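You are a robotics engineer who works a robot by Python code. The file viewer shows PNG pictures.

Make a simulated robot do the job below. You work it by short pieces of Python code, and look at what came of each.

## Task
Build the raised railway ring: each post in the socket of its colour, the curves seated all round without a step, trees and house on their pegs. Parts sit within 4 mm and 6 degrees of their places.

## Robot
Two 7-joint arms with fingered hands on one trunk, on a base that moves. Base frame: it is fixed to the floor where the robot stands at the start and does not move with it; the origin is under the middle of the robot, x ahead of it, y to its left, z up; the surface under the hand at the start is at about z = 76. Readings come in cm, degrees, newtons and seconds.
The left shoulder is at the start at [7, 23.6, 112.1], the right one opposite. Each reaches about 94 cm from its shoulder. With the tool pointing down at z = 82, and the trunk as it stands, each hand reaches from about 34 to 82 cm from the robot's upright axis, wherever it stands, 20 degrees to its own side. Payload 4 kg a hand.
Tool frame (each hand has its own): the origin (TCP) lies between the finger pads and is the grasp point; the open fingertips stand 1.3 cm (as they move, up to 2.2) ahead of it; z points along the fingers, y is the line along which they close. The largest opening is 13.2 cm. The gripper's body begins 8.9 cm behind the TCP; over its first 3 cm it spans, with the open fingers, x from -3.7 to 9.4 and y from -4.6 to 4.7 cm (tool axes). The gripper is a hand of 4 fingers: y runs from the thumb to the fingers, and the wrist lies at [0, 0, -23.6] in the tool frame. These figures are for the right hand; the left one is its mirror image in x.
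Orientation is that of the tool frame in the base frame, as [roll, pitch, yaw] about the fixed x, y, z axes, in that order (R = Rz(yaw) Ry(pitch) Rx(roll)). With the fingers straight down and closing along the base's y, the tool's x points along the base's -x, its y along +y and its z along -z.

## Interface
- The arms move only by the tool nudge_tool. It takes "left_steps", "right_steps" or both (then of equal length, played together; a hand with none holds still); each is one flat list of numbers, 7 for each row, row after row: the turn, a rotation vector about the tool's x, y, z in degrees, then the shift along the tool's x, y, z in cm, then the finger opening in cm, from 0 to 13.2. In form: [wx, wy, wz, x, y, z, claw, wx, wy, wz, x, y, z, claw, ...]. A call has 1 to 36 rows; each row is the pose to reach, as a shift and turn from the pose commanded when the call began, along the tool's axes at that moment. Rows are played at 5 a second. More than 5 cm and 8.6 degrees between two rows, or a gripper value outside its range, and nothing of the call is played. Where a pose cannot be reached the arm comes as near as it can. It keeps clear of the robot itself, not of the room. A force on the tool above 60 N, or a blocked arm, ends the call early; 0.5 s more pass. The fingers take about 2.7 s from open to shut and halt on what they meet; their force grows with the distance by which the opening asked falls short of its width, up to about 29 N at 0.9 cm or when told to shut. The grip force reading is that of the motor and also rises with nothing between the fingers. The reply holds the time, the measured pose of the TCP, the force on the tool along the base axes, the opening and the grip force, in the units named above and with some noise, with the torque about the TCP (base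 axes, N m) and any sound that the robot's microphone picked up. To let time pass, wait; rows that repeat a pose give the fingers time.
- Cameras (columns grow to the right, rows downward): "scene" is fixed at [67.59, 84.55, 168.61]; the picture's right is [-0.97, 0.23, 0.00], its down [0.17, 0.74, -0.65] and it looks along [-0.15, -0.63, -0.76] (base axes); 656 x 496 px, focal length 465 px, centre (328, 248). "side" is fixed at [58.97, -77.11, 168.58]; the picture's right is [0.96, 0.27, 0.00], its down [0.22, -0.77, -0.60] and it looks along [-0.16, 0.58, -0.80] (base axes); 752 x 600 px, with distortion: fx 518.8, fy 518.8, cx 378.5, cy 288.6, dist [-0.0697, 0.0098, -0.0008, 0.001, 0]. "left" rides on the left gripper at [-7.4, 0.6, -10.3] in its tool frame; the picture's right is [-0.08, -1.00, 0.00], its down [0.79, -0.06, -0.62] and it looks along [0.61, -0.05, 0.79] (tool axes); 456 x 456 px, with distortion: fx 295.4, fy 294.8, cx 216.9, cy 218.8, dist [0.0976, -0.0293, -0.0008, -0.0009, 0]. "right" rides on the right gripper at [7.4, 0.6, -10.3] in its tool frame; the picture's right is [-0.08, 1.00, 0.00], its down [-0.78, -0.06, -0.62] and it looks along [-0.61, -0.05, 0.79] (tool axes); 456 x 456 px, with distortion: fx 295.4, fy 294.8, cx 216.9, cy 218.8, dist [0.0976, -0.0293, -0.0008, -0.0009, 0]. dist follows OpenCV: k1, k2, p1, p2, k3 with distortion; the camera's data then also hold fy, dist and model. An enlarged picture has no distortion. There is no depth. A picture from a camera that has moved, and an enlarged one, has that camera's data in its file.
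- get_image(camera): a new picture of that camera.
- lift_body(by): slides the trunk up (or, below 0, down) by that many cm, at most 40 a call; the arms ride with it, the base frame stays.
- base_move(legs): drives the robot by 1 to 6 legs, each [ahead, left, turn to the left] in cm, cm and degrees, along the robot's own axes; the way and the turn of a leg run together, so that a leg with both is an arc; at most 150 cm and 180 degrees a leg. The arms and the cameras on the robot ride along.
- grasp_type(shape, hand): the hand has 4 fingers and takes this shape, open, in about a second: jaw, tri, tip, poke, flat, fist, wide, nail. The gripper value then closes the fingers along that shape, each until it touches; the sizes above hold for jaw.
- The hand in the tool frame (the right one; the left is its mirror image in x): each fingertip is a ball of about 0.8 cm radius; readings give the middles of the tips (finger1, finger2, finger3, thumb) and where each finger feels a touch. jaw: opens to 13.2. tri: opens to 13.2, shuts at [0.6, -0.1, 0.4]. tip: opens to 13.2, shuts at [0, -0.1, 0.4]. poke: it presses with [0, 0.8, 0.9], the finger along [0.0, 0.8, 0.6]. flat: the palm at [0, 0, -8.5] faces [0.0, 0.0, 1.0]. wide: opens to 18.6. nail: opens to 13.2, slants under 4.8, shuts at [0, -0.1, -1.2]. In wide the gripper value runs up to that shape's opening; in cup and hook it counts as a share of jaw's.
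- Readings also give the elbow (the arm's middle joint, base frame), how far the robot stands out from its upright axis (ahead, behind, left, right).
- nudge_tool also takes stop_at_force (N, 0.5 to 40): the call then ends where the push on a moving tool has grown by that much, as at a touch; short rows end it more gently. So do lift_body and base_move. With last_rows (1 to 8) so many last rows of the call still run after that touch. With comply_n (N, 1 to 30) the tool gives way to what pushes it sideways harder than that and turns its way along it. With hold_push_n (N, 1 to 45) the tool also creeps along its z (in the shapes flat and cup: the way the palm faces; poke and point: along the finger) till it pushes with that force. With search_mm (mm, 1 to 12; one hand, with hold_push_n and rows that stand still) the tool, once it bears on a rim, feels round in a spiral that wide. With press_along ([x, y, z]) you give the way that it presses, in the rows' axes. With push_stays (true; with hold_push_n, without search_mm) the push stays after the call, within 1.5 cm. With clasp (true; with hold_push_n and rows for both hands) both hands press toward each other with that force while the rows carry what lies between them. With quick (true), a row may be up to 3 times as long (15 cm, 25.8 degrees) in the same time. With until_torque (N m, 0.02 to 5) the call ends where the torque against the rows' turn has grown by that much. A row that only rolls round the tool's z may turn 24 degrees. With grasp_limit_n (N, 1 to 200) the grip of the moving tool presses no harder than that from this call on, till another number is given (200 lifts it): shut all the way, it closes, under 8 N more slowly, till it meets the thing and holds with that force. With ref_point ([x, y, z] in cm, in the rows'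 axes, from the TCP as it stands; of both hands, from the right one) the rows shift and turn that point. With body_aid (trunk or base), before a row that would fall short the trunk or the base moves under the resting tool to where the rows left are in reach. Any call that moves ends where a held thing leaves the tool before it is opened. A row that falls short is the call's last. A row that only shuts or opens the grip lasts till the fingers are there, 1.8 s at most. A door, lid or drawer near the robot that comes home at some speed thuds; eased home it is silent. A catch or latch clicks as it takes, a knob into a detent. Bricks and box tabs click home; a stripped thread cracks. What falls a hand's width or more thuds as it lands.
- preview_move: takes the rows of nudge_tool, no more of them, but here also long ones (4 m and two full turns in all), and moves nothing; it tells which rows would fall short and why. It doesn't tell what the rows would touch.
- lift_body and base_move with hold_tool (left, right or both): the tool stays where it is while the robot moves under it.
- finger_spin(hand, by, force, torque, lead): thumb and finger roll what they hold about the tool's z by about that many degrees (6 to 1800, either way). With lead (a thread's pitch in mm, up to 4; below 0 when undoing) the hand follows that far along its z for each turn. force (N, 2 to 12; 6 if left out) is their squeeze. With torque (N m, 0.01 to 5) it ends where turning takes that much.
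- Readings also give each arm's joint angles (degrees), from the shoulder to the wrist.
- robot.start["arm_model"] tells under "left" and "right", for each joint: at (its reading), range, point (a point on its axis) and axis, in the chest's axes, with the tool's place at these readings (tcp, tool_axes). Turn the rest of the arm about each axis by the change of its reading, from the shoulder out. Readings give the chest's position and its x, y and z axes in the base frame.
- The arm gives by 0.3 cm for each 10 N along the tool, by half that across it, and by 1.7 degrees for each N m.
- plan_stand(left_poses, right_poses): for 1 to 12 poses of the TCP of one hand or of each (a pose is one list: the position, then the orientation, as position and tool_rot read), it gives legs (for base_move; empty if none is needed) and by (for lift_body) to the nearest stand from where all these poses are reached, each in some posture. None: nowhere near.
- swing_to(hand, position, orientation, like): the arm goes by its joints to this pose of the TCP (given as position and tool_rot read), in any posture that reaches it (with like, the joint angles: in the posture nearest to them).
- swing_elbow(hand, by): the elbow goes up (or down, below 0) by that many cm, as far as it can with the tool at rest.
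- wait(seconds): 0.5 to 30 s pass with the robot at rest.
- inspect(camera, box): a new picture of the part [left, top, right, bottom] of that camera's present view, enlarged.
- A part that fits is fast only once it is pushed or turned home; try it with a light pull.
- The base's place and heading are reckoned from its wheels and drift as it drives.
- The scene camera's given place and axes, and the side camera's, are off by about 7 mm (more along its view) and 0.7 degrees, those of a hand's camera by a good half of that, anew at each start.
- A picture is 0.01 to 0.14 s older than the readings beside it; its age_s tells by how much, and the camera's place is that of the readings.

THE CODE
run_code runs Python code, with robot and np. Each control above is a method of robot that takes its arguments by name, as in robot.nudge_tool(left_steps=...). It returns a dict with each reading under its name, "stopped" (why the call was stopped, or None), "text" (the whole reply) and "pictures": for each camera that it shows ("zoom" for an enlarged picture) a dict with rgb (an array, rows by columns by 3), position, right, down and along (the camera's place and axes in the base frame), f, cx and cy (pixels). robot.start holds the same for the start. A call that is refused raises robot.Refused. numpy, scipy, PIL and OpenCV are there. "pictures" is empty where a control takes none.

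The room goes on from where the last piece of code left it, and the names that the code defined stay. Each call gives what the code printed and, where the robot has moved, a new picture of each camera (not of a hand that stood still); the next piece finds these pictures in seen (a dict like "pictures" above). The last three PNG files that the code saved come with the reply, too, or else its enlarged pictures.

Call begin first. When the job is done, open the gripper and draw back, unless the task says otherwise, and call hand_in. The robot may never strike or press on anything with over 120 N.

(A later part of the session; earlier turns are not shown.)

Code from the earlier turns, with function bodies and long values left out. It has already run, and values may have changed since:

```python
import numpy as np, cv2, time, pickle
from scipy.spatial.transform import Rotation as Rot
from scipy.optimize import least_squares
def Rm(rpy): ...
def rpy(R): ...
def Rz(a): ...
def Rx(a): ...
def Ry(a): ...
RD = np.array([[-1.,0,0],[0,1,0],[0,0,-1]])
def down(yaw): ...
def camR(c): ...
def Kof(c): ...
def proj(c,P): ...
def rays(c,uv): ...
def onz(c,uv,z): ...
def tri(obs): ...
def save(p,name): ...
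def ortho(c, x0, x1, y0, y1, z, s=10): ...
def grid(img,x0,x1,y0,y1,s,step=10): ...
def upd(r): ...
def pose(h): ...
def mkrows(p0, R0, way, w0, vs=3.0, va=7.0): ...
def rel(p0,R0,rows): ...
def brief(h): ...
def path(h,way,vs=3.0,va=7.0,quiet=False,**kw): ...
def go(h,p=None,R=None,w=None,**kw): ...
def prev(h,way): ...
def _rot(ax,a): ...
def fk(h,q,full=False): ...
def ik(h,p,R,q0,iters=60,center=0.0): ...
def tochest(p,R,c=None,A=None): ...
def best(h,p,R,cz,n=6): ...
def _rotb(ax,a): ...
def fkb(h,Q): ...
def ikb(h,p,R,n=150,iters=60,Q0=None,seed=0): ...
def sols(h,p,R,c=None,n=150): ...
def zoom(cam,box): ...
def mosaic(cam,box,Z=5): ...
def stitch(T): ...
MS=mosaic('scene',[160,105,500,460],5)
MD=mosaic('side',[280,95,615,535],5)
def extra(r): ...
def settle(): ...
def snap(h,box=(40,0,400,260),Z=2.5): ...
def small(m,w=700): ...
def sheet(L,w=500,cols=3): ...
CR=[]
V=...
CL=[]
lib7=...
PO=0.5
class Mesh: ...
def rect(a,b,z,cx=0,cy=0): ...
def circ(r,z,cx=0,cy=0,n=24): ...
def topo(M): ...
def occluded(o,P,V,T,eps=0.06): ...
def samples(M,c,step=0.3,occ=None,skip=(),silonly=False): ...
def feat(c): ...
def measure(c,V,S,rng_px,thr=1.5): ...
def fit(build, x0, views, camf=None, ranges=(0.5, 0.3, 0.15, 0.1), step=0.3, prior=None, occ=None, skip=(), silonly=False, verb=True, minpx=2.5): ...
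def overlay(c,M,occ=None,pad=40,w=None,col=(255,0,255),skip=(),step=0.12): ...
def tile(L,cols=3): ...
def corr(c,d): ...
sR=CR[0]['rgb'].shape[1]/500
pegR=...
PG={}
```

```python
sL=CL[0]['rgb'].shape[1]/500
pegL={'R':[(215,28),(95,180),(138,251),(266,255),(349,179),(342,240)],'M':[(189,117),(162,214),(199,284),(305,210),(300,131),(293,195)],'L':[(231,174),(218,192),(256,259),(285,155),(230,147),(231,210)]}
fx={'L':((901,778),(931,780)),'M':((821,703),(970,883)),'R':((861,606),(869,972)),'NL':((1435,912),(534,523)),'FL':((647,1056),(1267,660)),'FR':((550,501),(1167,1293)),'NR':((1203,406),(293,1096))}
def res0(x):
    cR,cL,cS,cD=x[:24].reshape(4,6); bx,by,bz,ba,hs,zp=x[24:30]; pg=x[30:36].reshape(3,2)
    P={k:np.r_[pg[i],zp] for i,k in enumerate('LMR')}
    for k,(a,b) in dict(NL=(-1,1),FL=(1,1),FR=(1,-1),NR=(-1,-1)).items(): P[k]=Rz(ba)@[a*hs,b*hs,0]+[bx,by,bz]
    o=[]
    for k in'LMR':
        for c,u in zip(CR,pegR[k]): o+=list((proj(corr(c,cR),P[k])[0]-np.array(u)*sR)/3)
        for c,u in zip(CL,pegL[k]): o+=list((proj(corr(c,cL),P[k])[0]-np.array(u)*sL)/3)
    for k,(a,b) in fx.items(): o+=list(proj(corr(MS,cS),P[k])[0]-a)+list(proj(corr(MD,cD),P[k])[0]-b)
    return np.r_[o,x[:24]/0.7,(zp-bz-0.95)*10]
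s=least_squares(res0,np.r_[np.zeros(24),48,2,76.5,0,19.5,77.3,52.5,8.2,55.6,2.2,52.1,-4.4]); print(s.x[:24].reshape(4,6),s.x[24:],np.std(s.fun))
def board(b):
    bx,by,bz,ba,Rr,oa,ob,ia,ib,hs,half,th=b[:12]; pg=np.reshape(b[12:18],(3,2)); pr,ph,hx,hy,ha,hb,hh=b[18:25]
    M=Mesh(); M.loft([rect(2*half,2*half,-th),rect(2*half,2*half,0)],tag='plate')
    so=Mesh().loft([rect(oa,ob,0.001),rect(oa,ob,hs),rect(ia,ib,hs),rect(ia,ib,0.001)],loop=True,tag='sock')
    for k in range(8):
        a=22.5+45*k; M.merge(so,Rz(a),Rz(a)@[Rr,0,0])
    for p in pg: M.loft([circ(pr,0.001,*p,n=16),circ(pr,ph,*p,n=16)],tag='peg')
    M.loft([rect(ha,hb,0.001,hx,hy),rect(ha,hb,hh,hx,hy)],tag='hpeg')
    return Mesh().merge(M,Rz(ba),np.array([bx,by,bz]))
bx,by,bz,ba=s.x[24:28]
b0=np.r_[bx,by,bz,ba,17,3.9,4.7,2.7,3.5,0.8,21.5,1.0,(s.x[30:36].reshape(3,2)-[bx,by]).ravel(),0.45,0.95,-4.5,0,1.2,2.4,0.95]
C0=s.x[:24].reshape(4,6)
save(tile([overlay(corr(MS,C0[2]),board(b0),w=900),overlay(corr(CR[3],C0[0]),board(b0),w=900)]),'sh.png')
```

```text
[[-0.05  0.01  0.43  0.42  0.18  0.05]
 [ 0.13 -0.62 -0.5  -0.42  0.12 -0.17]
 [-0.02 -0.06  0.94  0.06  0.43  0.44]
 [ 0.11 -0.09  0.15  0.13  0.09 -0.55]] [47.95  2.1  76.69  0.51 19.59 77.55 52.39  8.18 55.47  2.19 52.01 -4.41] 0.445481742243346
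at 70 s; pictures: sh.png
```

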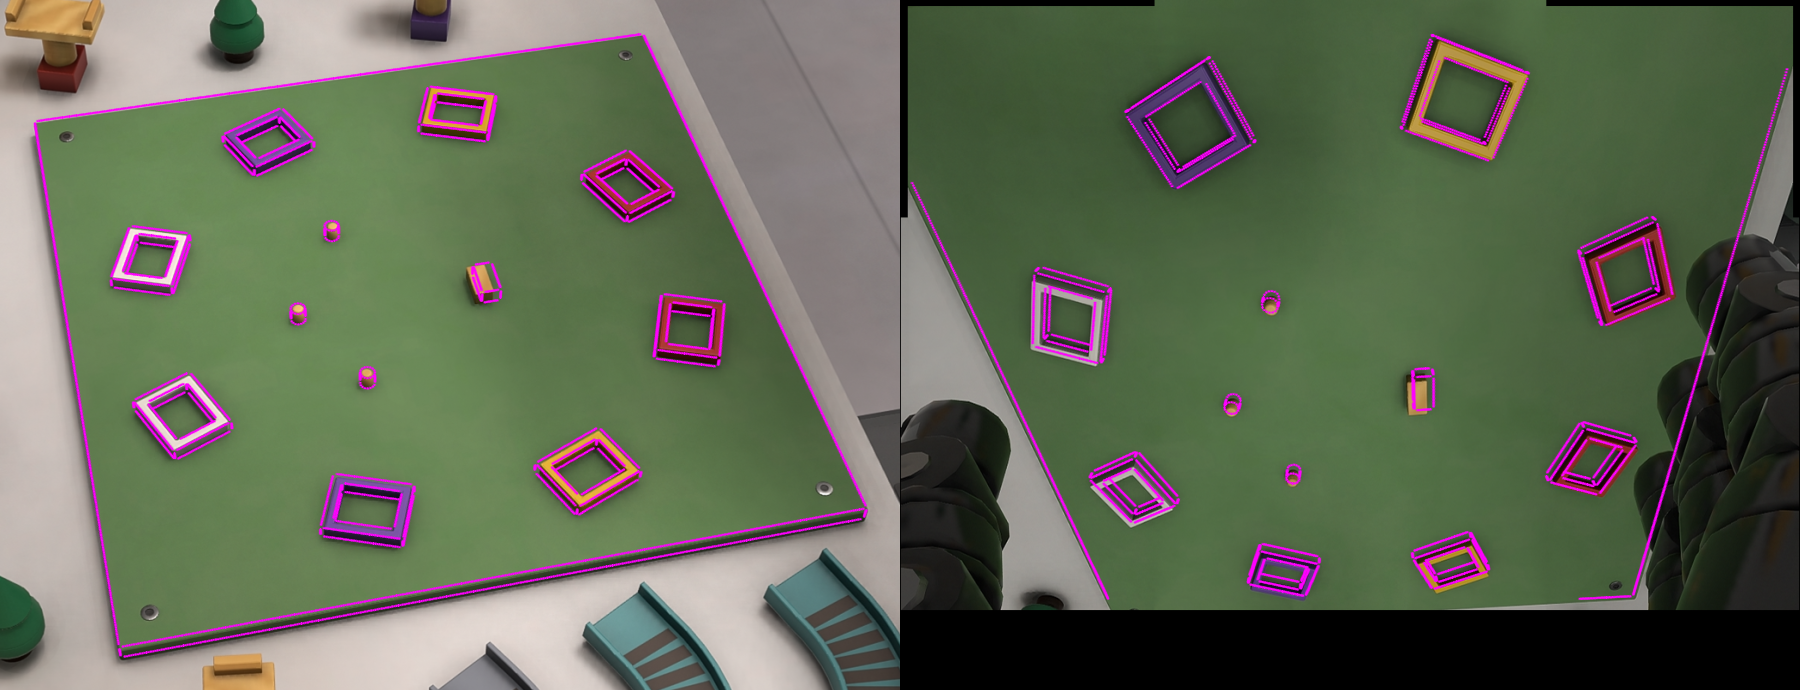

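```python
def fmask(c,thr=62,k=21,d=15):
    a=np.asarray(c['rgb']).astype(np.uint8); g=a.max(2); dark=(cv2.GaussianBlur(g,(0,0),2)<thr).astype(np.uint8)
    big=cv2.morphologyEx(dark,cv2.MORPH_OPEN,np.ones((k,k),np.uint8))
    n,lab=cv2.connectedComponents(cv2.morphologyEx(big,cv2.MORPH_CLOSE,np.ones((41,41),np.uint8)))
    keep=np.zeros_like(big)
    for i in set(np.r_[lab[0],lab[-1],lab[:,0],lab[:,-1]])-{0}: keep[lab==i]=1
    keep|=(g==0)
    c['mask']=cv2.dilate(keep,np.ones((2*d+1,2*d+1),np.uint8))==0
for c in CR+CL: fmask(c,thr=55)
t=time.time()
b0[20]=-4.2
# geometry from fixed cameras first
vs=[MS,MD]
def bld(x): return board(np.r_[b0[:4],x[:21]])
x=fit(bld,np.r_[b0[4:],C0[2],C0[3]],vs,camf=lambda x,i:corr(vs[i],x[21+6*i:27+6*i]),ranges=(0.3,0.2,0.12,0.1),prior=lambda x:np.r_[(x[0]-17)*1000],step=0.5)
print(time.time()-t); print(x[:21]); print(x[21:])
b1=np.r_[b0[:4],x[:21]]; C1=C0.copy(); C1[2]=x[21:27]; C1[3]=x[27:33]
MB=board(b1); PV=[]
for j,L in enumerate((CR,CL)):
    for c in L:
        d=fit(lambda x:MB,C0[j],[c],camf=lambda x,i:corr(c,x),ranges=(0.5,0.3,0.2,0.12,0.1),step=0.4)
        PV.append(d); print(d,fit.sd)
print(time.time()-t)
```

```text
fit (found, sampled, median mm): [(1176, 1181, 0.12), (1145, 1183, 0.11)]
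10.690178632736206
[17.    3.72  4.32  2.75  3.35  0.91 21.46  1.06  4.49  6.    7.47 -0.01  3.97 -6.51  0.33  1.02 -4.   -0.01  1.15  2.34  1.02]
[-0.   -0.03  0.92  0.08  0.25  0.85  0.07 -0.15  0.18  0.03  0.05 -0.02]
  fit (found, sampled, median mm): [(798, 811, 0.07)]
[ 0.04 -0.12  0.17  0.33 -0.28  0.45] [0.02 0.02 0.01 0.01 0.01 0.  ]
  fit (found, sampled, median mm): [(657, 662, 0.06)]
[ 0.04 -0.03  0.12  0.4  -0.32  0.41] [0.02 0.02 0.01 0.02 0.02 0.01]
  fit (found, sampled, median mm): [(662, 664, 0.08)]
[ 0.11 -0.13  0.09  0.38 -0.11  0.51] [0.03 0.02 0.01 0.02 0.02 0.01]
  fit (found, sampled, median mm): [(1023, 1036, 0.09)]
[-0.   -0.05  0.25  0.32 -0.16  0.48] [0.01 0.01 0.01 0.01 0.01 0.  ]
  fit (found, sampled, median mm): [(1015, 1020, 0.1)]
[ 0.07 -0.01  0.25  0.25 -0.16  0.56] [0.01 0.01 0.01 0.01 0.01 0.  ]
  fit (found, sampled, median mm): [(709, 713, 0.07)]
[ 0.09  0.01  0.25  0.35 -0.08  0.57] [0.03 0.03 0.01 0.02 0.02 0.01]
  fit (found, sampled, median mm): [(737, 834, 0.29)]
[-0.35 -0.23 -0.32 -0.23  0.05  0.41] [0.02 0.02 0.01 0.02 0.02 0.01]
  fit (found, sampled, median mm): [(684, 691, 0.17)]
[-0.19 -0.24 -0.28 -0.16 -0.03  0.58] [0.02 0.02 0.01 0.02 0.02 0.01]
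  fit (found, sampled, median mm): [(556, 681, 0.34)]
[ 0.65 -0.93 -0.35 -0.72 -0.35  0.24] [0.05 0.04 0.02 0.03 0.03 0.01]
  fit (found, sampled, median mm): [(1035, 1044, 0.18)]
[-0.13 -0.23 -0.37  0.    0.    0.6 ] [0.01 0.01 0.01 0.01 0.01 0.  ]
  fit (found, sampled, median mm): [(848, 1032, 0.4)]
[-0.07 -0.91 -0.71 -0.58  0.08  0.34] [0.02 0.02 0.01 0.01 0.01 0.  ]
  fit (found, sampled, median mm): [(744, 765, 0.18)]
[-0.13 -0.15 -0.22 -0.03  0.1   0.57] [0.03 0.02 0.01 0.02 0.02 0.01]
12.774224281311035
at 70 s; pictures: none, as the robot has not moved
```

```python
for k,c in enumerate(CL):
    d=fit(lambda x:MB,[-0.15,-0.22,-0.3,-0.08,0.0,0.58],[c],camf=lambda x,i:corr(c,x),ranges=(0.3,0.2,0.12,0.1,0.1),step=0.4); PV[6+k]=d; print(d)
ALL=CR+CL
TRUE=[corr(c,d) for c,d in zip(ALL,PV)]   # poses in the frame where the board is at b1
def res1(x):
    Rb=Rot.from_rotvec(np.radians(x[12:15])).as_matrix(); o=[]
    for i,(c,t) in enumerate(zip(ALL,TRUE)):
        k=corr(c,x[:6] if i<6 else x[6:12])
        pt=Rb@(t['position']-b1[:3])+b1[:3]+x[15:18]; Rt=camR(t)@Rb.T
        o+=list((k['position']-pt)/0.1)+list(np.degrees(Rot.from_matrix(camR(k).T@Rt).as_rotvec())/0.1)
    return np.array(o)
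s=least_squares(res1,np.zeros(18)); print(s.x.reshape(3,6)); print(s.fun.reshape(-1,6)*.1)
print(np.sqrt(np.diag(np.linalg.inv(s.jac.T@s.jac))).reshape(3,6)*np.std(s.fun))
```

```text
fit (found, sampled, median mm): [(813, 840, 0.17)]
[-0.06 -0.19 -0.19 -0.22 -0.19  0.48]
  fit (found, sampled, median mm): [(685, 691, 0.17)]
[-0.18 -0.24 -0.28 -0.16 -0.03  0.58]
  fit (found, sampled, median mm): [(676, 676, 0.16)]
[-0.17 -0.25 -0.38 -0.34  0.12  0.69]
  fit (found, sampled, median mm): [(1034, 1044, 0.19)]
[-0.13 -0.23 -0.37  0.    0.    0.6 ]
  fit (found, sampled, median mm): [(1007, 1022, 0.21)]
[-0.06 -0.25 -0.19 -0.1  -0.05  0.53]
  fit (found, sampled, median mm): [(743, 765, 0.19)]
[-0.12 -0.14 -0.22 -0.03  0.1   0.57]
[[ 0.06 -0.13  0.31  0.3   0.04  0.12]
 [-0.12 -0.29 -0.15 -0.17  0.21  0.2 ]
 [-0.04  0.01  0.15 -0.01 -0.01  0.45]]
[[ 0.01 -0.07  0.02  0.01  0.07 -0.03]
 [ 0.08 -0.08  0.01 -0.   -0.02  0.06]
 [ 0.05 -0.07 -0.03 -0.01  0.06  0.07]
 [-0.03 -0.08 -0.05  0.1   0.01 -0.05]
 [ 0.08 -0.14  0.02 -0.02 -0.01 -0.02]
 [ 0.02 -0.01  0.02 -0.08 -0.01 -0.04]
 [-0.05  0.13  0.02 -0.02  0.05 -0.05]
 [-0.02  0.01  0.   -0.   -0.08 -0.01]
 [-0.02  0.15  0.06  0.03 -0.07  0.09]
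 [-0.12  0.06  0.01  0.02  0.08  0.06]
 [ 0.01  0.01 -0.02  0.05 -0.07 -0.09]
 [-0.    0.1  -0.06 -0.08 -0.03 -0.03]]
[[0.02 0.04 0.07 0.03 0.05 0.08]
 [0.02 0.04 0.07 0.03 0.05 0.08]
 [0.02 0.02 0.07 0.02 0.02 0.09]]
at 70 s; pictures: none, as the robot has not moved
```

```python
HE={'right':s.x[:6].copy(),'left':s.x[6:12].copy()}
BW=b1.copy(); BW[:3]+=s.x[15:18]; BW[3]+=s.x[14]
MBW=board(BW); print(BW)
dz=np.array([0,0,s.x[17]])
CF={}
for n,c,d in(('scene',MS,C1[2]),('side',MD,C1[3])):
    t=corr(c,d); Rb=Rz(s.x[14]); pt=Rb@(t['position']-b1[:3])+BW[:3]; Rt=camR(t)@Rb.T
    d0=np.r_[np.degrees(Rot.from_matrix(Rt@camR(c).T).as_rotvec()),camR(c)@(pt-c['position'])]
    CF[n]=fit(lambda x:MBW,d0,[c],camf=lambda x,i:corr(c,x),ranges=(0.12,0.1),step=0.4); print(n,CF[n])
WS=corr(MS,CF['scene']); WD=corr(MD,CF['side'])
ZB=BW[2]; ZT=ZB-1.05
# cap top corners, scene / side
def T2(a,b): return tri([(WS,np.array(a,float)),(WD,np.array(b,float))])
for n,a,b in(('tree1 tip',(205,153),None),('tree2 tip',(745,319),(843,1305)),('tree3 tip',(469,1014),(1442,618)),
             ('house ridge a',(337,768),(1522,935)),('house ridge b',(370,857),(1499,831)),('eave',(299,800),(1560,954)),('eave',(385,773),(1464,952)),('eave',(420,859),(1444,849)),('eave',(334,888),(1538,853))):
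    if b: print(n,T2(a,b))
caps={'wR':((1086,179),(254,1288)),'pR':((977,276),(507,1214)),'r1':((537,360),(1147,1392)),'r2':((378,377),(1381,1457)),'pL':((267,980),(1624,680)),'y1':((752,1177),(1243,438)),'y2':((414,1203),(1517,508)),'wL':((552,1670),(1481,218))}
for k,(a,b) in caps.items(): print(k,T2(a,b))
print(onz(WS,[(458,1662),(520,1584),(648,1677),(588,1758)],T2(*caps['wL'])[0][2]))
```

```text
[47.93  2.1  77.14  0.66 17.    3.72  4.32  2.75  3.35  0.91 21.46  1.06  4.49  6.    7.47 -0.01  3.97 -6.51  0.33  1.02 -4.   -0.01  1.15  2.34  1.02]
  fit (found, sampled, median mm): [(1486, 1491, 0.11)]
scene [-0.    0.07  1.03  0.32 -0.05  0.51]
  fit (found, sampled, median mm): [(1443, 1490, 0.1)]
side [ 0.07 -0.06  0.3   0.23 -0.2  -0.4 ]
tree2 tip (array([ 54.9 , -24.68,  82.53]), [0.9295840035899265, 1.3767316514962344])
tree3 tip (array([74.67, 21.47, 82.51]), [1.1944604921107012, 1.112492760804051])
house ridge a (array([80.06,  3.82, 80.63]), [0.015467520532194834, 0.017448624135005884])
house ridge b (array([78.71,  9.91, 80.64]), [1.4242765908297847, 1.5048721089455892])
eave (array([82.15,  4.37, 79.31]), [0.890914662880496, 1.0002566560336814])
eave (array([77.92,  3.36, 79.22]), [0.18338578267738906, 0.20721863782657715])
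eave (array([76.55,  9.38, 79.29]), [0.6282303511005004, 0.666062478690456])
eave (array([80.77, 10.33, 79.29]), [0.43287309432131804, 0.4562477551834684])
wR (array([ 32.75, -31.41,  84.49]), [0.29051031411285155, 0.45240274034596534])
pR (array([ 41.01, -24.79,  83.42]), [0.7783833509284445, 1.1389876498251243])
r1 (array([ 67.15, -24.66,  81.52]), [0.5987516983715702, 0.8977570470460631])
r2 (array([ 76.24, -25.  ,  81.49]), [0.3093196933583703, 0.47127398284137223])
pL (array([83.17, 18.48, 83.49]), [2.050045587976625, 1.9840909852436668])
y1 (array([63.64, 32.31, 82.42]), [1.6987964929139885, 1.3977237407459517])
y2 (array([77.7 , 30.65, 82.5 ]), [1.346919179506301, 1.1381671725979496])
wL (array([73.91, 52.04, 84.39]), [2.3955757389686676, 1.578725901716484])
[[77.25 51.04 84.39]
 [74.81 48.66 84.39]
 [70.68 53.01 84.39]
 [73.09 55.35 84.39]]
at 70 s; pictures: none, as the robot has not moved
```

```python
def post(g,H):
    fa,fb,fh,cr,ca,cb,ct,li,lo,ll,lh,lc=g
    M=Mesh(); M.loft([rect(fa,fb,0),rect(fa,fb,fh)],tag='foot')
    M.loft([circ(cr,fh+.001),circ(cr,H-ct-.001)],tag='col')
    M.loft([rect(ca,cb,H-ct),rect(ca,cb,H)],tag='cap')
    for sg in(1,-1):
        pr=[(li,0.001),(lo,0.001),(lo,lh),(li+lc,lh),(li,lh-lc)]
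        r0=np.array([[x,ll/2,H+z] for x,z in pr]); r1=r0*[1,-1,1]
        M.merge(Mesh().loft([r0,r1],tag='lip'),Rz(0 if sg>0 else 180))
    return M
def placed(M,p,R): return Mesh().merge(M,R,np.asarray(p,float))
PN=['r1','r2','y1','y2','pR','pL','wR','wL']
PH={'r':5.4,'y':6.4,'p':7.4,'w':8.4}
def ang(a,b,z):
    P=onz(WS,[a,b],z); d=P[1]-P[0]; return np.degrees(np.arctan2(d[1],d[0]))
ed={'r1':((480,375),(584,384)),'r2':((340,411),(438,381)),'y1':((712,1241),(710,1120)),'y2':((334,1194),(439,1273)),'pR':((926,291),(1027,297)),'pL':((262,1044),(339,950)),'wR':((1037,193),(1134,198)),'wL':((458,1662),(588,1758))}
P0={}
for k in PN:
    P=T2(*caps[k])[0]; P0[k]=np.r_[P[:2],ang(*ed[k],P[2])]
print(P0)
g0=np.array([2.4,3.0,1.5,0.95,6.0,3.4,0.6,2.3,2.85,2.4,0.6,0.2])
def allposts(x):
    M=Mesh()
    for i,k in enumerate(PN):
        px,py,a=x[13+3*i:16+3*i]; M.merge(post(x[:12],PH[k[0]]+x[12]),Rz(a),np.array([px,py,ZT]))
    return M
x0=np.r_[g0,0,np.concatenate([P0[k] for k in PN])]
x=fit(allposts,x0,[WS,WD],ranges=(0.3,0.2,0.12,0.1,0.08),step=0.25)
print(x[:13]); print(x[13:].reshape(-1,3)); xP=x
L=[]
for i in(1,3,4,7):
    k=PN[i]; px,py,a=x[13+3*i:16+3*i]; M=placed(post(x[:12],PH[k[0]]+x[12]),[px,py,ZT],Rz(a))
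    L+=[overlay(WS,M,w=400,pad=15),overlay(WD,M,w=400,pad=15)]
save(tile(L,4),'sh.png')
```

```text
{'r1': array([ 67.15, -24.66, 160.8 ]), 'r2': array([  76.24,  -25.  , -164.82]), 'y1': array([ 63.64,  32.31, -97.67]), 'y2': array([ 77.7 ,  30.65, 130.91]), 'pR': array([ 41.01, -24.79, 162.94]), 'pL': array([  83.17,   18.48, -128.25]), 'wR': array([ 32.75, -31.41, 163.5 ]), 'wL': array([ 73.91,  52.04, 133.99])}
  fit (found, sampled, median mm): [(2303, 2310, 0.24), (2337, 2349, 0.25)]
[ 2.55  3.15  1.76  1.08  5.96  3.56  0.69  2.3   2.99  2.36  0.81  0.19 -0.04]
[[  67.19  -24.74  158.99]
 [  76.26  -25.01 -161.42]
 [  63.66   32.36  -98.01]
 [  77.76   30.61  131.34]
 [  40.97  -24.87  161.54]
 [  83.25   18.43 -126.35]
 [  32.72  -31.53  163.7 ]
 [  73.96   52.    134.28]]
at 70 s; pictures: sh.png
```

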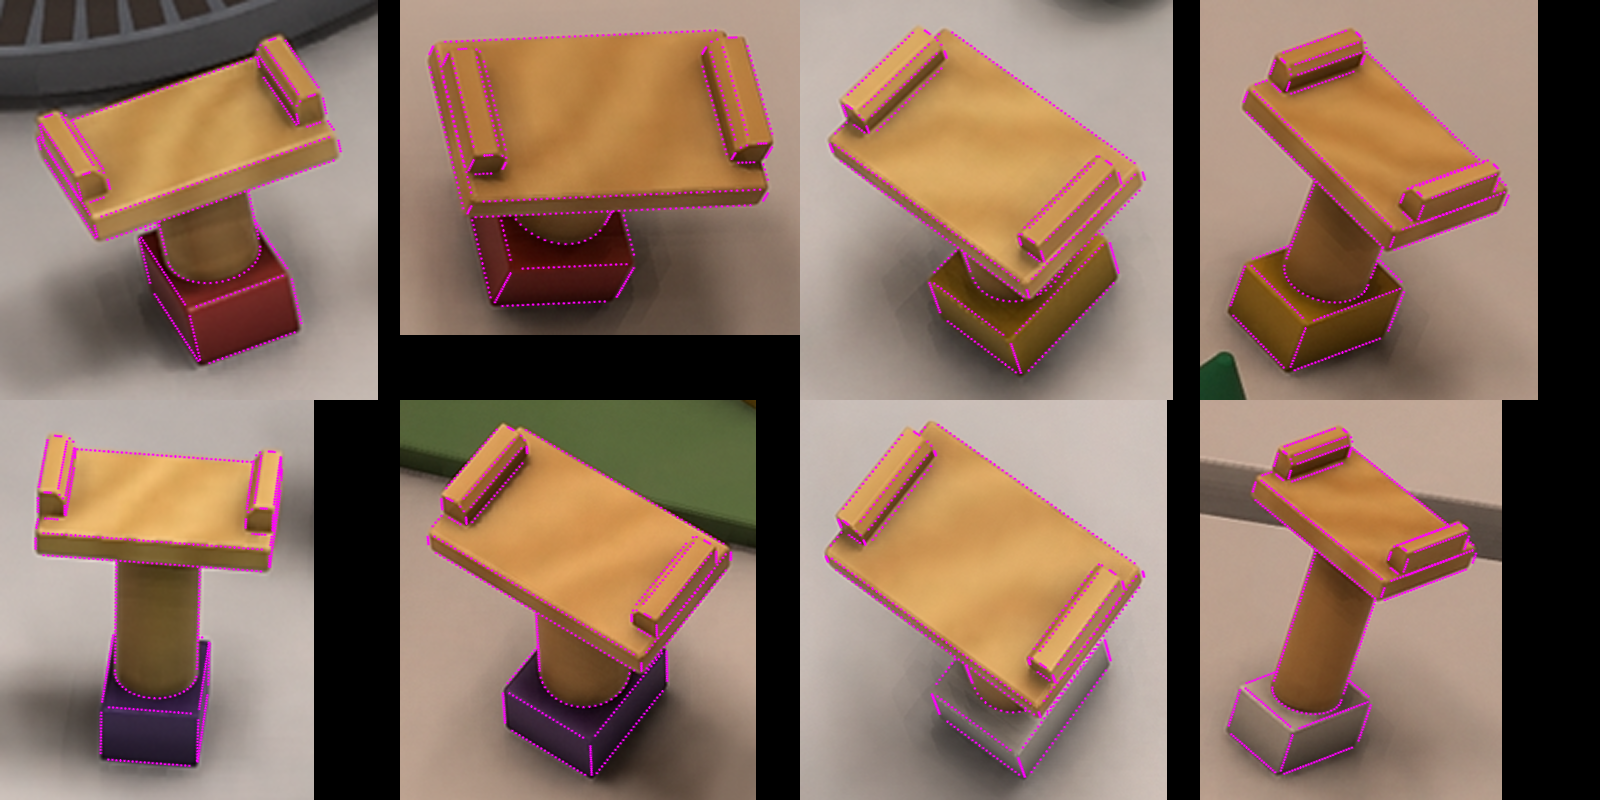

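```python
GP=xP[:12].copy(); PH={k:v+xP[12] for k,v in PH.items()}
POST={k:xP[13+3*i:16+3*i].copy() for i,k in enumerate(PN)}
def hs(h,box=(40,0,400,260),Z=2.5):
    m=snap(h,box,Z); fmask(m,thr=55); o=corr(m,HE[h]); return o
CV=[]
print(prev('left',[([52,40,100],down(0),None),([52,42,90],down(0),None)]))
r=go('left',[52,40,100],down(0))
r=go('left',[52,42,92],down(0))
CV.append(hs('left',box=(20,0,420,280),Z=3))
save(CV[-1],'sh.png')
```

```text
every row is in reach
left fingertips at the last pose, as now bent (base frame): [[54.5, 49.6, 89.5], [52.2, 49.6, 89.5], [49.9, 49.6, 89.5], [52.2, 34.6, 89.5]]
left p=[52.25 40.18 99.84] rot=[ 180.    -0.2 -180. ] F=[ 0.2 -0.8  0.7] M=[ 0.01  0.02 -0.02] w=13.16 g=0.0 q=[ 108   57 -127   95  -68    8 -143]
left p=[51.96 42.04 92.23] rot=[-179.9    0.1 -180. ] F=[-0.2 -0.1  0.4] M=[-0.01  0.   -0.01] w=13.16 g=0.1 q=[  99   56 -128   89  -59    5 -147]
at 75 s; pictures: scene, left, side, sh.png
```

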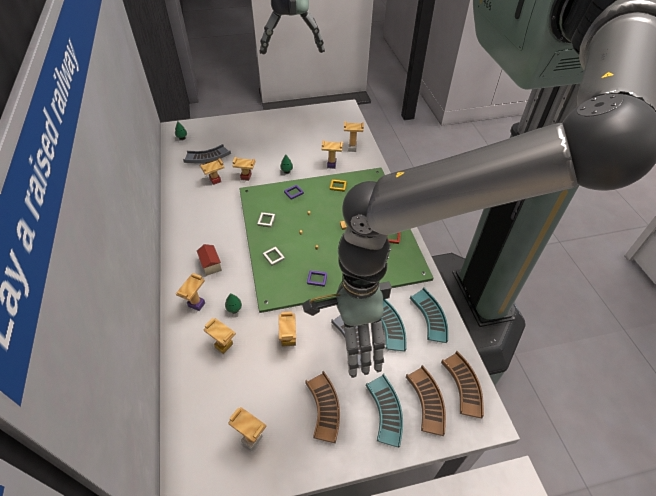

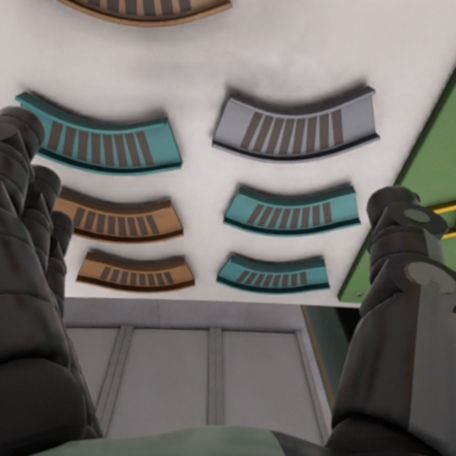

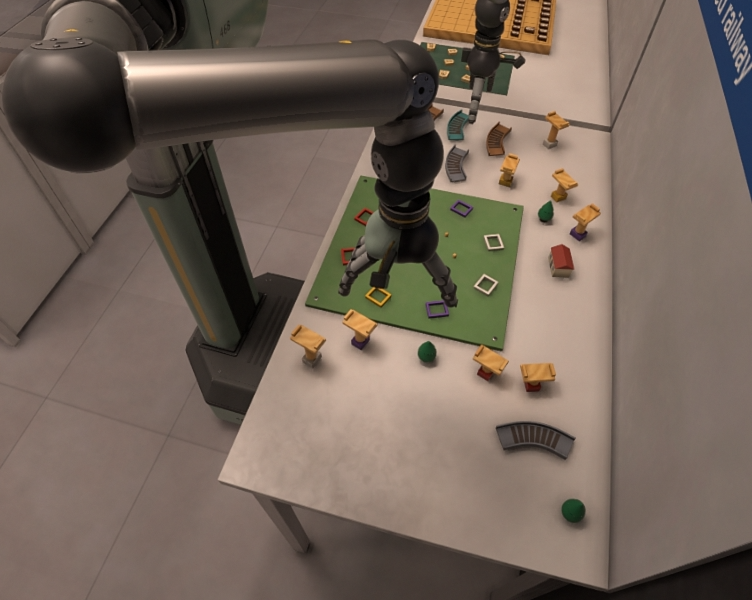

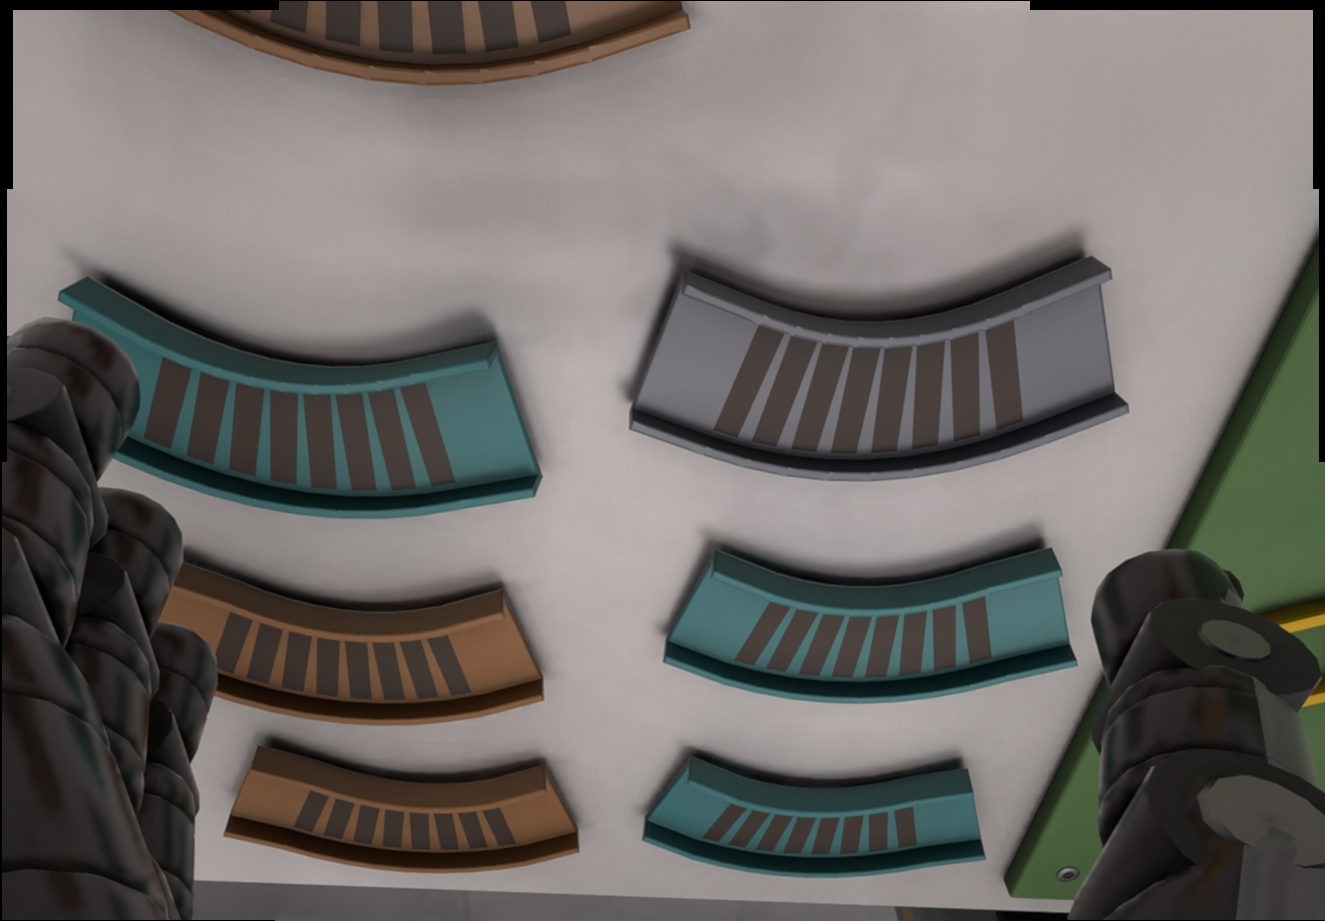

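```python
V=[([45,50,92],down(90)),([36,42,90],down(180)),([44,36,88],down(180))]
print(prev('left',[(p,R,None) for p,R in V]))
for p,R in V:
    r=go('left',p,R); CV.append(hs('left',box=(20,0,420,300),Z=3))
save(sheet(CV[1:],800,2),'sh.png')
```

```text
every row is in reach
left fingertips at the last pose, as now bent (base frame): [[41.6, 28.4, 87.2], [43.9, 28.4, 87.2], [46.2, 28.4, 87.2], [43.9, 43.4, 87.4]]
left p=[44.87 49.85 91.76] rot=[-179.9    0.2  -90. ] F=[ 0.4 -0.9  0.5] M=[ 0.01 -0.01  0.  ] w=13.16 g=0.0 q=[  92   73 -118   94  -64   -1  -70]
left p=[35.94 41.87 90.12] rot=[-180.     0.1   -0.1] F=[ 0.3  0.2 -0.1] M=[0.02 0.   0.  ] w=13.16 g=0.0 q=[  82   80 -111  116  -64  -14   34]
left p=[43.82 36.04 87.99] rot=[-179.9    0.2   -0.1] F=[ 0.6 -0.1 -0.2] M=[-0.01  0.02  0.  ] w=13.16 g=0.0 q=[  83   62 -113  105  -62  -11   41]
at 84 s; pictures: scene, left, side, sh.png
```

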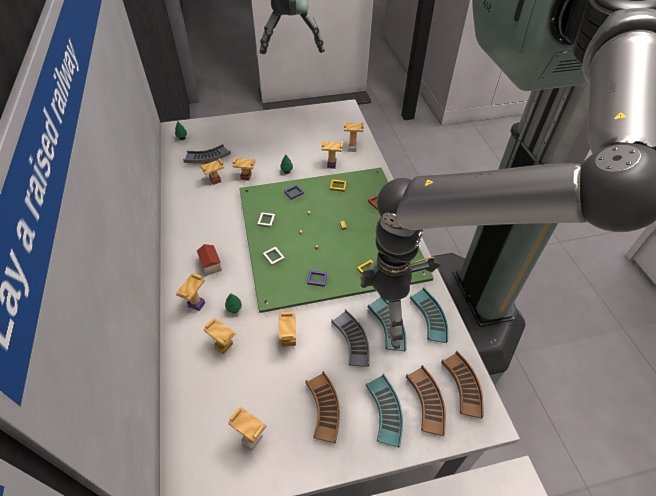

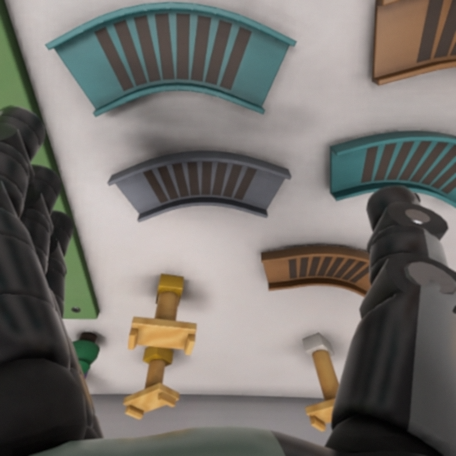

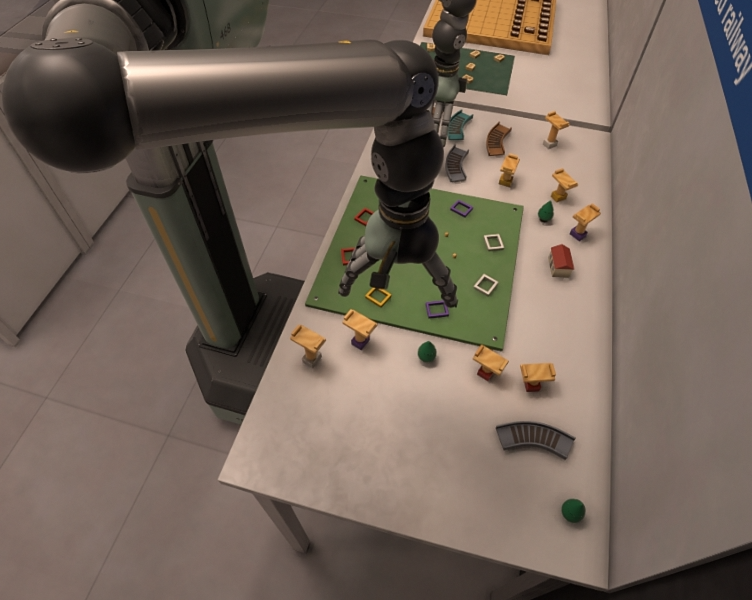

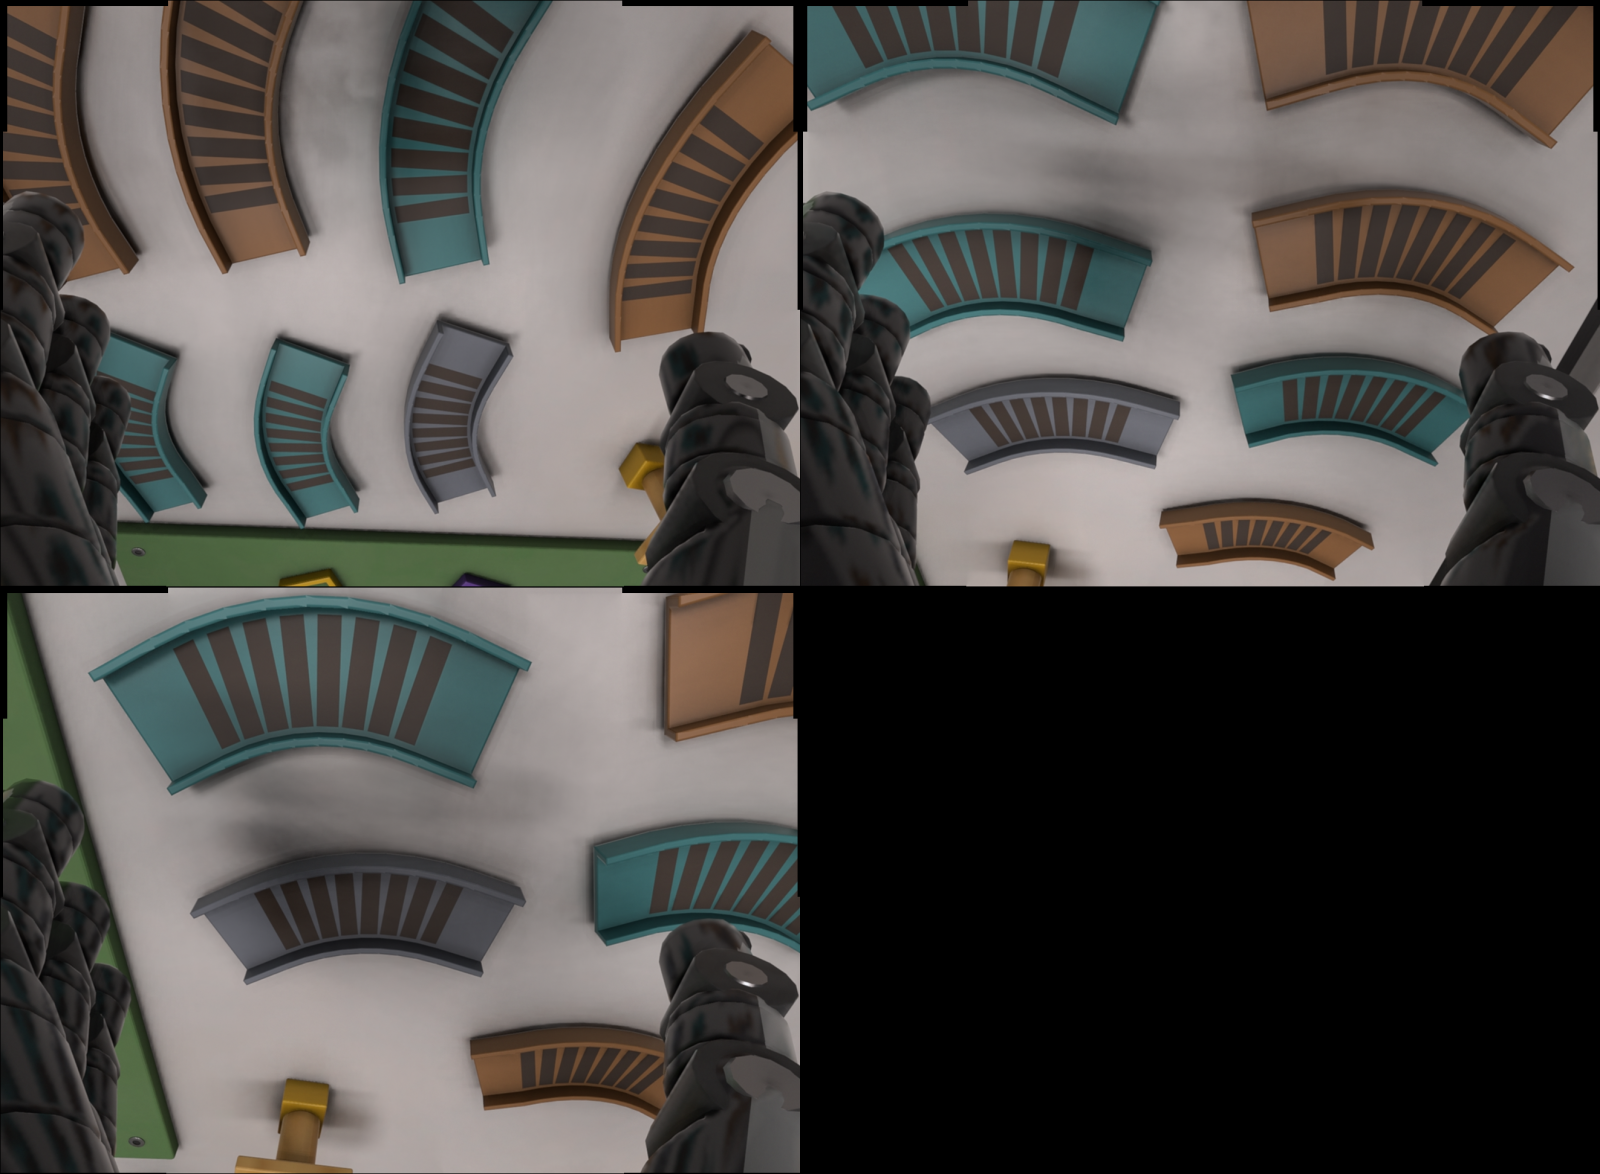

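```python
def zprof(th,rise,t1): return rise*np.clip(th/t1,-1,1)/2
def curve(g,rise,slp=True):
    Rr,half,W,wt,wh,ft,t1,s0,sw,sl=g
    TH=np.r_[-half,-(half+t1)/2,np.linspace(-t1,t1,9),(half+t1)/2,half]
    pr=[(-W/2,0),(-W/2,wh),(-W/2+wt,wh),(-W/2+wt,ft),(W/2-wt,ft),(W/2-wt,wh),(W/2,wh),(W/2,0)]
    rings=[]
    for th in TH:
        c,s_=np.cos(np.radians(th)),np.sin(np.radians(th)); z0=zprof(th,rise,t1)
        rings.append(np.array([[(Rr+r)*c-Rr,(Rr+r)*s_,z+z0] for r,z in pr]))
    M=Mesh(); m=8; F=[]
    for j in range(len(TH)-1):
        for i in range(m): F.append([j*m+i,j*m+(i+1)%m,(j+1)*m+(i+1)%m,(j+1)*m+i][::-1])
    e=(len(TH)-1)*m
    for q in([0,1,2,3],[0,3,4,7],[4,5,6,7]): F+=[q,[e+i for i in q][::-1]]
    M.add(np.concatenate(rings),F,'curve')
    if slp:
        for k in range(8):
            th=np.radians(s0*(k-3.5)/3.5); u=np.array([np.cos(th),np.sin(th),0]); v=np.array([-u[1],u[0],0])
            V=[]
            for a,b in((-1,-1),(1,-1),(1,1),(-1,1)):
                p=u*(Rr+a*sl/2)+v*b*sw/2; t_=np.degrees(np.arctan2(p[1],p[0])); V.append([p[0]-Rr,p[1],ft+0.02+zprof(t_,rise,t1)])
            M.line(np.array(V))
    return M
def R6(x): return Rz(x[5])@Ry(x[4])@Rx(x[3])
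cc={'g1':((1044,1094),(1161,1373),(977,1145),(1064,1365)),'t1':((1223,1023),(1345,1294),(1157,1072),(1250,1284)),'t2':((1436,984),(1554,1252),(1368,1028),(1459,1236)),
'b3':((933,1403),(996,1752),(847,1449),(888,1726)),'t3':((1234,1416),(1315,1774),(1149,1464),(1207,1746)),'b2':((1427,1374),(1539,1717),(1349,1419),(1429,1690)),'b1':((1601,1302),(1731,1627),(1527,1347),(1622,1605)),'g2':((235,343),(467,300),(252,300),(431,268))}
CU={}
for k,v in cc.items():
    P=onz(WS,v,ZT+1.4); d=(P[1]-P[0])[:2]; n=np.array([d[1],-d[0]])/np.linalg.norm(d)
    if n@((P[0]+P[1]-P[2]-P[3])[:2])<0: n=-n
    mid=P.mean(0)[:2]+n*17*(1-np.cos(np.radians(21.8)))
    CU[k]=np.r_[mid,ZT,0,0,np.degrees(np.arctan2(n[1],n[0]))]; print(k,CU[k],np.linalg.norm(d),np.linalg.norm(P[3]-P[2]),np.linalg.norm(P[0]-P[2]))
gc0=np.array([17,22,4.3,0.3,1.4,0.4,15,12.5,0.8,3.5])
k='g1'
save(tile([overlay(v,placed(curve(gc0,0),CU[k][:3],R6(CU[k])),w=520,pad=15) for v in [WS,WD]+CV]),'sh.png')
```

```text
g1 [  49.58   35.13   76.09    0.      0.   -174.07] 14.643207755086049 11.392078555635551 4.150592310647982
t1 [  40.59   33.14   76.09    0.      0.   -175.77] 14.797121723768457 11.464480186131913 4.29776218011365
t2 [  30.47   33.04   76.09    0.      0.   -179.65] 14.782393191186538 11.40963186103437 4.395302668232489
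b3 [ 58.87  48.74  76.09   0.     0.   177.52] 14.382311175521219 11.32672952309001 4.085751022752587
t3 [ 47.01  52.06  76.09   0.     0.   175.26] 14.54387895762314 11.386220278270615 4.235968503380341
b2 [ 38.19  51.85  76.09   0.     0.   177.31] 14.421291220566195 11.313543513032558 4.080201908793298
b1 [ 29.6   50.25  76.09   0.     0.   177.95] 14.360949947743846 11.302187784876486 4.147448944409859
g2 [ 78.02 -36.46  76.09   0.     0.    95.56] 14.209091295313497 11.128522723184513 4.203531447995569
at 84 s; pictures: sh.png
```

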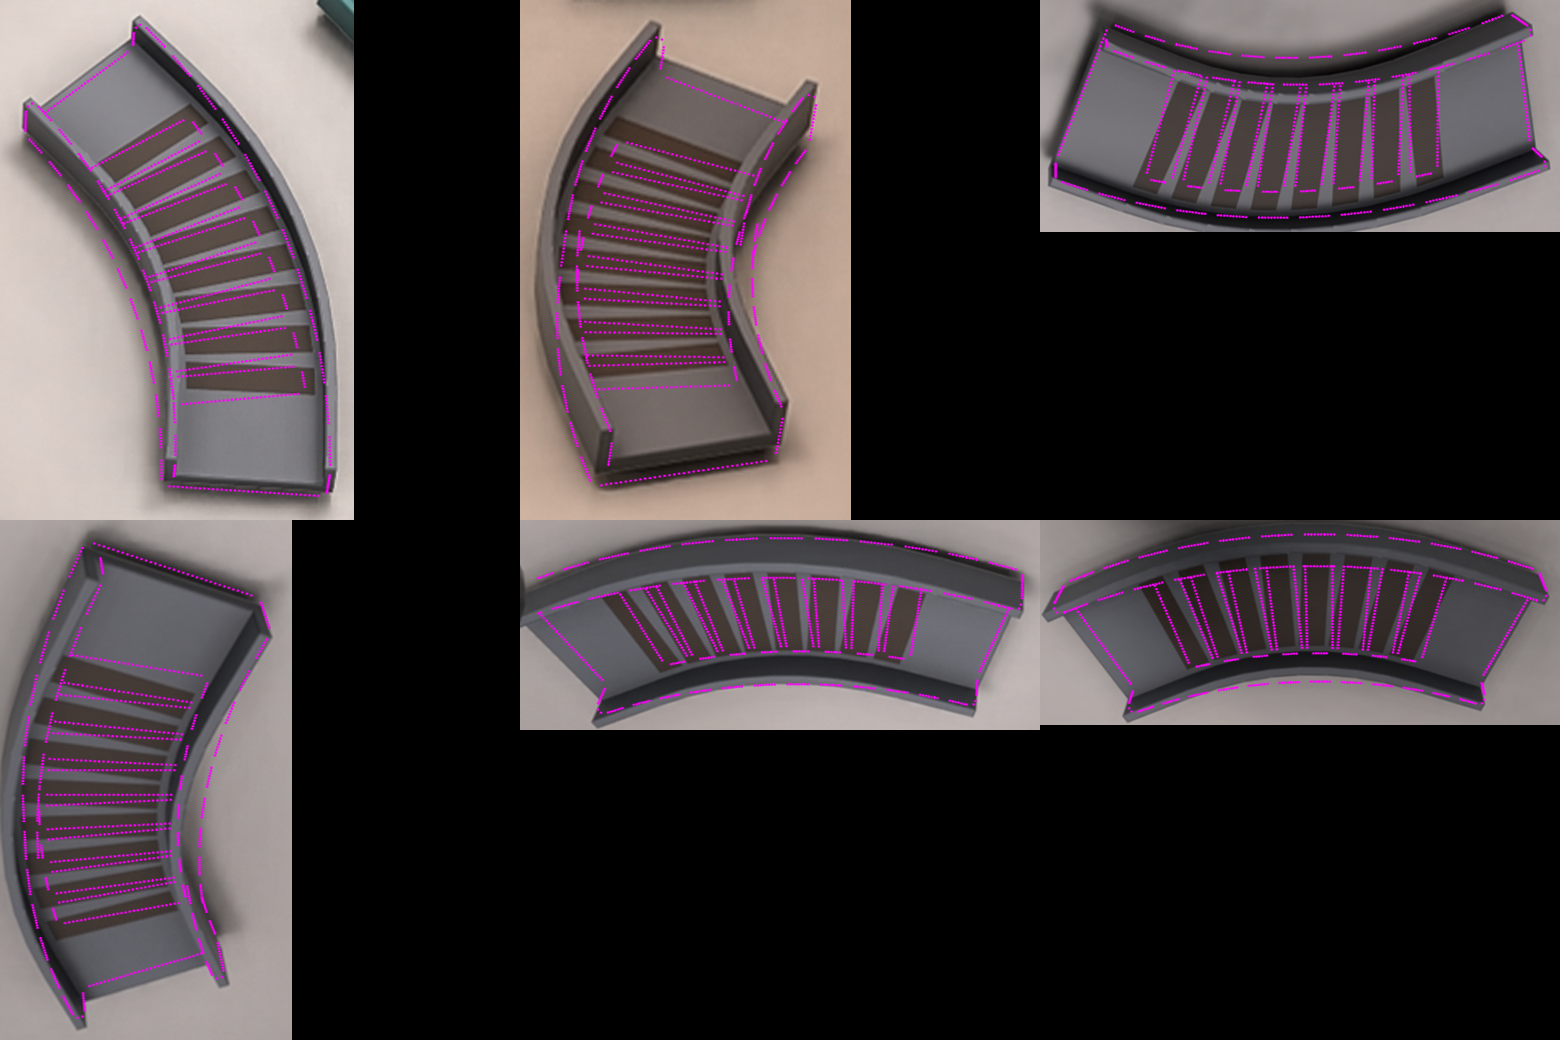

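```python
A22=np.radians(22.5)
def cline(sv,Rr,Ls):
    # centre line by arc length from the middle; origin at the middle of the centre line
    r=Rr-Ls/np.tan(A22); sa=r*A22; a=np.clip(sv/r,-A22,A22); ex=sv-a*r
    p=np.array([r*np.cos(a)-r-ex*np.sin(a),r*np.sin(a)+ex*np.cos(a),0]); return p,np.array([np.cos(a),np.sin(a),0]),sa
def ringoff(g):  # distance from the ring centre to the curve's origin
    Rr,Ls=g[:2]; r=Rr-Ls/np.tan(A22); return r+Ls/np.sin(A22)
def curve(g,rise,slp=True,zs=None):
    Rr,Ls,gap,W,wt,wh,ft,s0,sw,sl=g[:10]
    sa=cline(0,Rr,Ls)[2]; se=sa+Ls-gap
    SV=np.r_[-se,np.linspace(-sa,sa,9),se]
    zf=(lambda sv:rise*np.clip(sv/sa,-1,1)/2) if zs is None else (lambda sv:np.interp(sv,SV,zs))
    pr=[(-W/2,0),(-W/2,wh),(-W/2+wt,wh),(-W/2+wt,ft),(W/2-wt,ft),(W/2-wt,wh),(W/2,wh),(W/2,0)]
    rings=[]
    for sv in SV:
        p,u,_=cline(sv,Rr,Ls); rings.append(np.array([p+u*r+[0,0,z+zf(sv)] for r,z in pr]))
    M=Mesh(); m=8; F=[]
    for j in range(len(SV)-1):
        for i in range(m): F.append([j*m+i,j*m+(i+1)%m,(j+1)*m+(i+1)%m,(j+1)*m+i])
    e=(len(SV)-1)*m
    for q in([0,1,2,3],[0,3,4,7],[4,5,6,7]): F+=[q[::-1],[e+i for i in q]]
    M.add(np.concatenate(rings),F,'curve')
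    if slp:
        for k in range(8):
            sv=s0*(k-3.5)/3.5; p,u,_=cline(sv,Rr,Ls); v=np.array([-u[1],u[0],0])
            M.line(np.array([p+u*a*sl/2+v*b*sw/2+[0,0,ft+0.02+zf(sv+b*sw/2)] for a,b in((-1,-1),(1,-1),(1,1),(-1,1))]))
    return M
# check face winding: the floor's top must face up
M=curve(np.array([17,2.4,0.1,4.3,0.3,1.4,0.4,3.5,0.75,3.5]),0); V=M.verts(); f=M.F[3]; print(np.cross(V[f[1]]-V[f[0]],V[f[2]]-V[f[1]]))
c=CV[0]; d=CV[3]
k3=CV[3]['rgb'].shape[1]/800
for n,a,b in(('outer top -y',(1126,408),(194,325)),('outer top +y',(632,424),(523,312)),('inner top -y',(1109,274),(247,393)),('inner top +y',(686,288),(481,385)),('sleeper corner outer -y',(1022,419),None),('sl inner -y',(1013,322),(287,362)),('sl inner +y',(761,325),(442,353))):
    if b: print(n,tri([(c,np.array(a,float)),(d,np.array(b)*k3)]))
```

```text
[-0.    0.    8.51]
outer top -y (array([49.7 , 27.85, 77.52]), [2.9641232124191053, 3.038682954708401])
outer top +y (array([48.06, 42.22, 77.4 ]), [3.736541355112664, 4.33418626507198])
inner top -y (array([53.32, 29.86, 77.56]), [3.1130360304406732, 2.6345777919789555])
inner top +y (array([52.07, 41.07, 77.5 ]), [3.5707336618896544, 3.3311149546092373])
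sl inner -y (array([51.73, 31.77, 77.03]), [3.1905199049758677, 2.938725784380772])
sl inner +y (array([50.96, 38.93, 76.71]), [2.578597840089698, 2.519043837875717])
at 84 s; pictures: none, as the robot has not moved
```

```python
def shift(c,t):
    o=dict(c); o['position']=np.asarray(c['position'])+t; return o
vs=[WS,WD]+CV
gc0=np.array([17,2.2,0.08,4.3,0.3,1.3,0.4,3.6,0.75,3.5])
def o2(k):
    x=CU[k].copy(); a=np.radians(x[5]); x[:2]+=0.22*np.array([np.cos(a),np.sin(a)]); x[2]=ZT+0.2; return x
k='g1'
def camf(x,i): return vs[i] if i<2 else shift(vs[i],x[16+3*(i-2):19+3*(i-2)])
x=np.r_[gc0,o2(k),np.zeros(12)]
x=fit(lambda x:placed(curve(x[:10],0,False),x[10:13],R6(x[10:16])),x,vs,camf,ranges=(0.3,0.2,0.15),prior=lambda x:np.r_[(x[0]-17)*300,x[16:]*30,(x[:10]-gc0)*5])
x=fit(lambda x:placed(curve(x[:10],0),x[10:13],R6(x[10:16])),x,vs,camf,ranges=(0.25,0.15,0.1,0.08),prior=lambda x:np.r_[(x[0]-17)*300,x[16:]*30])
print(x[:10],x[10:16],x[16:]); xg=x
save(tile([overlay(camf(x,i),placed(curve(x[:10],0),x[10:13],R6(x[10:16])),w=520,pad=15) for i in range(6)]),'sh.png')
```

```text
fit (found, sampled, median mm): [(287, 295, 0.37), (292, 300, 0.44), (278, 295, 0.31), (291, 304, 0.5), (264, 264, 0.1), (282, 282, 0.16)]
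  fit (found, sampled, median mm): [(496, 511, 0.36), (453, 514, 0.4), (448, 507, 0.31), (485, 521, 0.31), (453, 455, 0.22), (474, 487, 0.2)]
[17.    2.61  0.08  4.42  0.32  1.31  0.61  3.79  0.82  3.61] [  49.23   35.05   76.15   -0.4     0.6  -173.29] [ 0.02 -0.09  0.14  0.07 -0.   -0.06 -0.12  0.04 -0.15  0.03  0.08 -0.12]
at 84 s; pictures: sh.png
```

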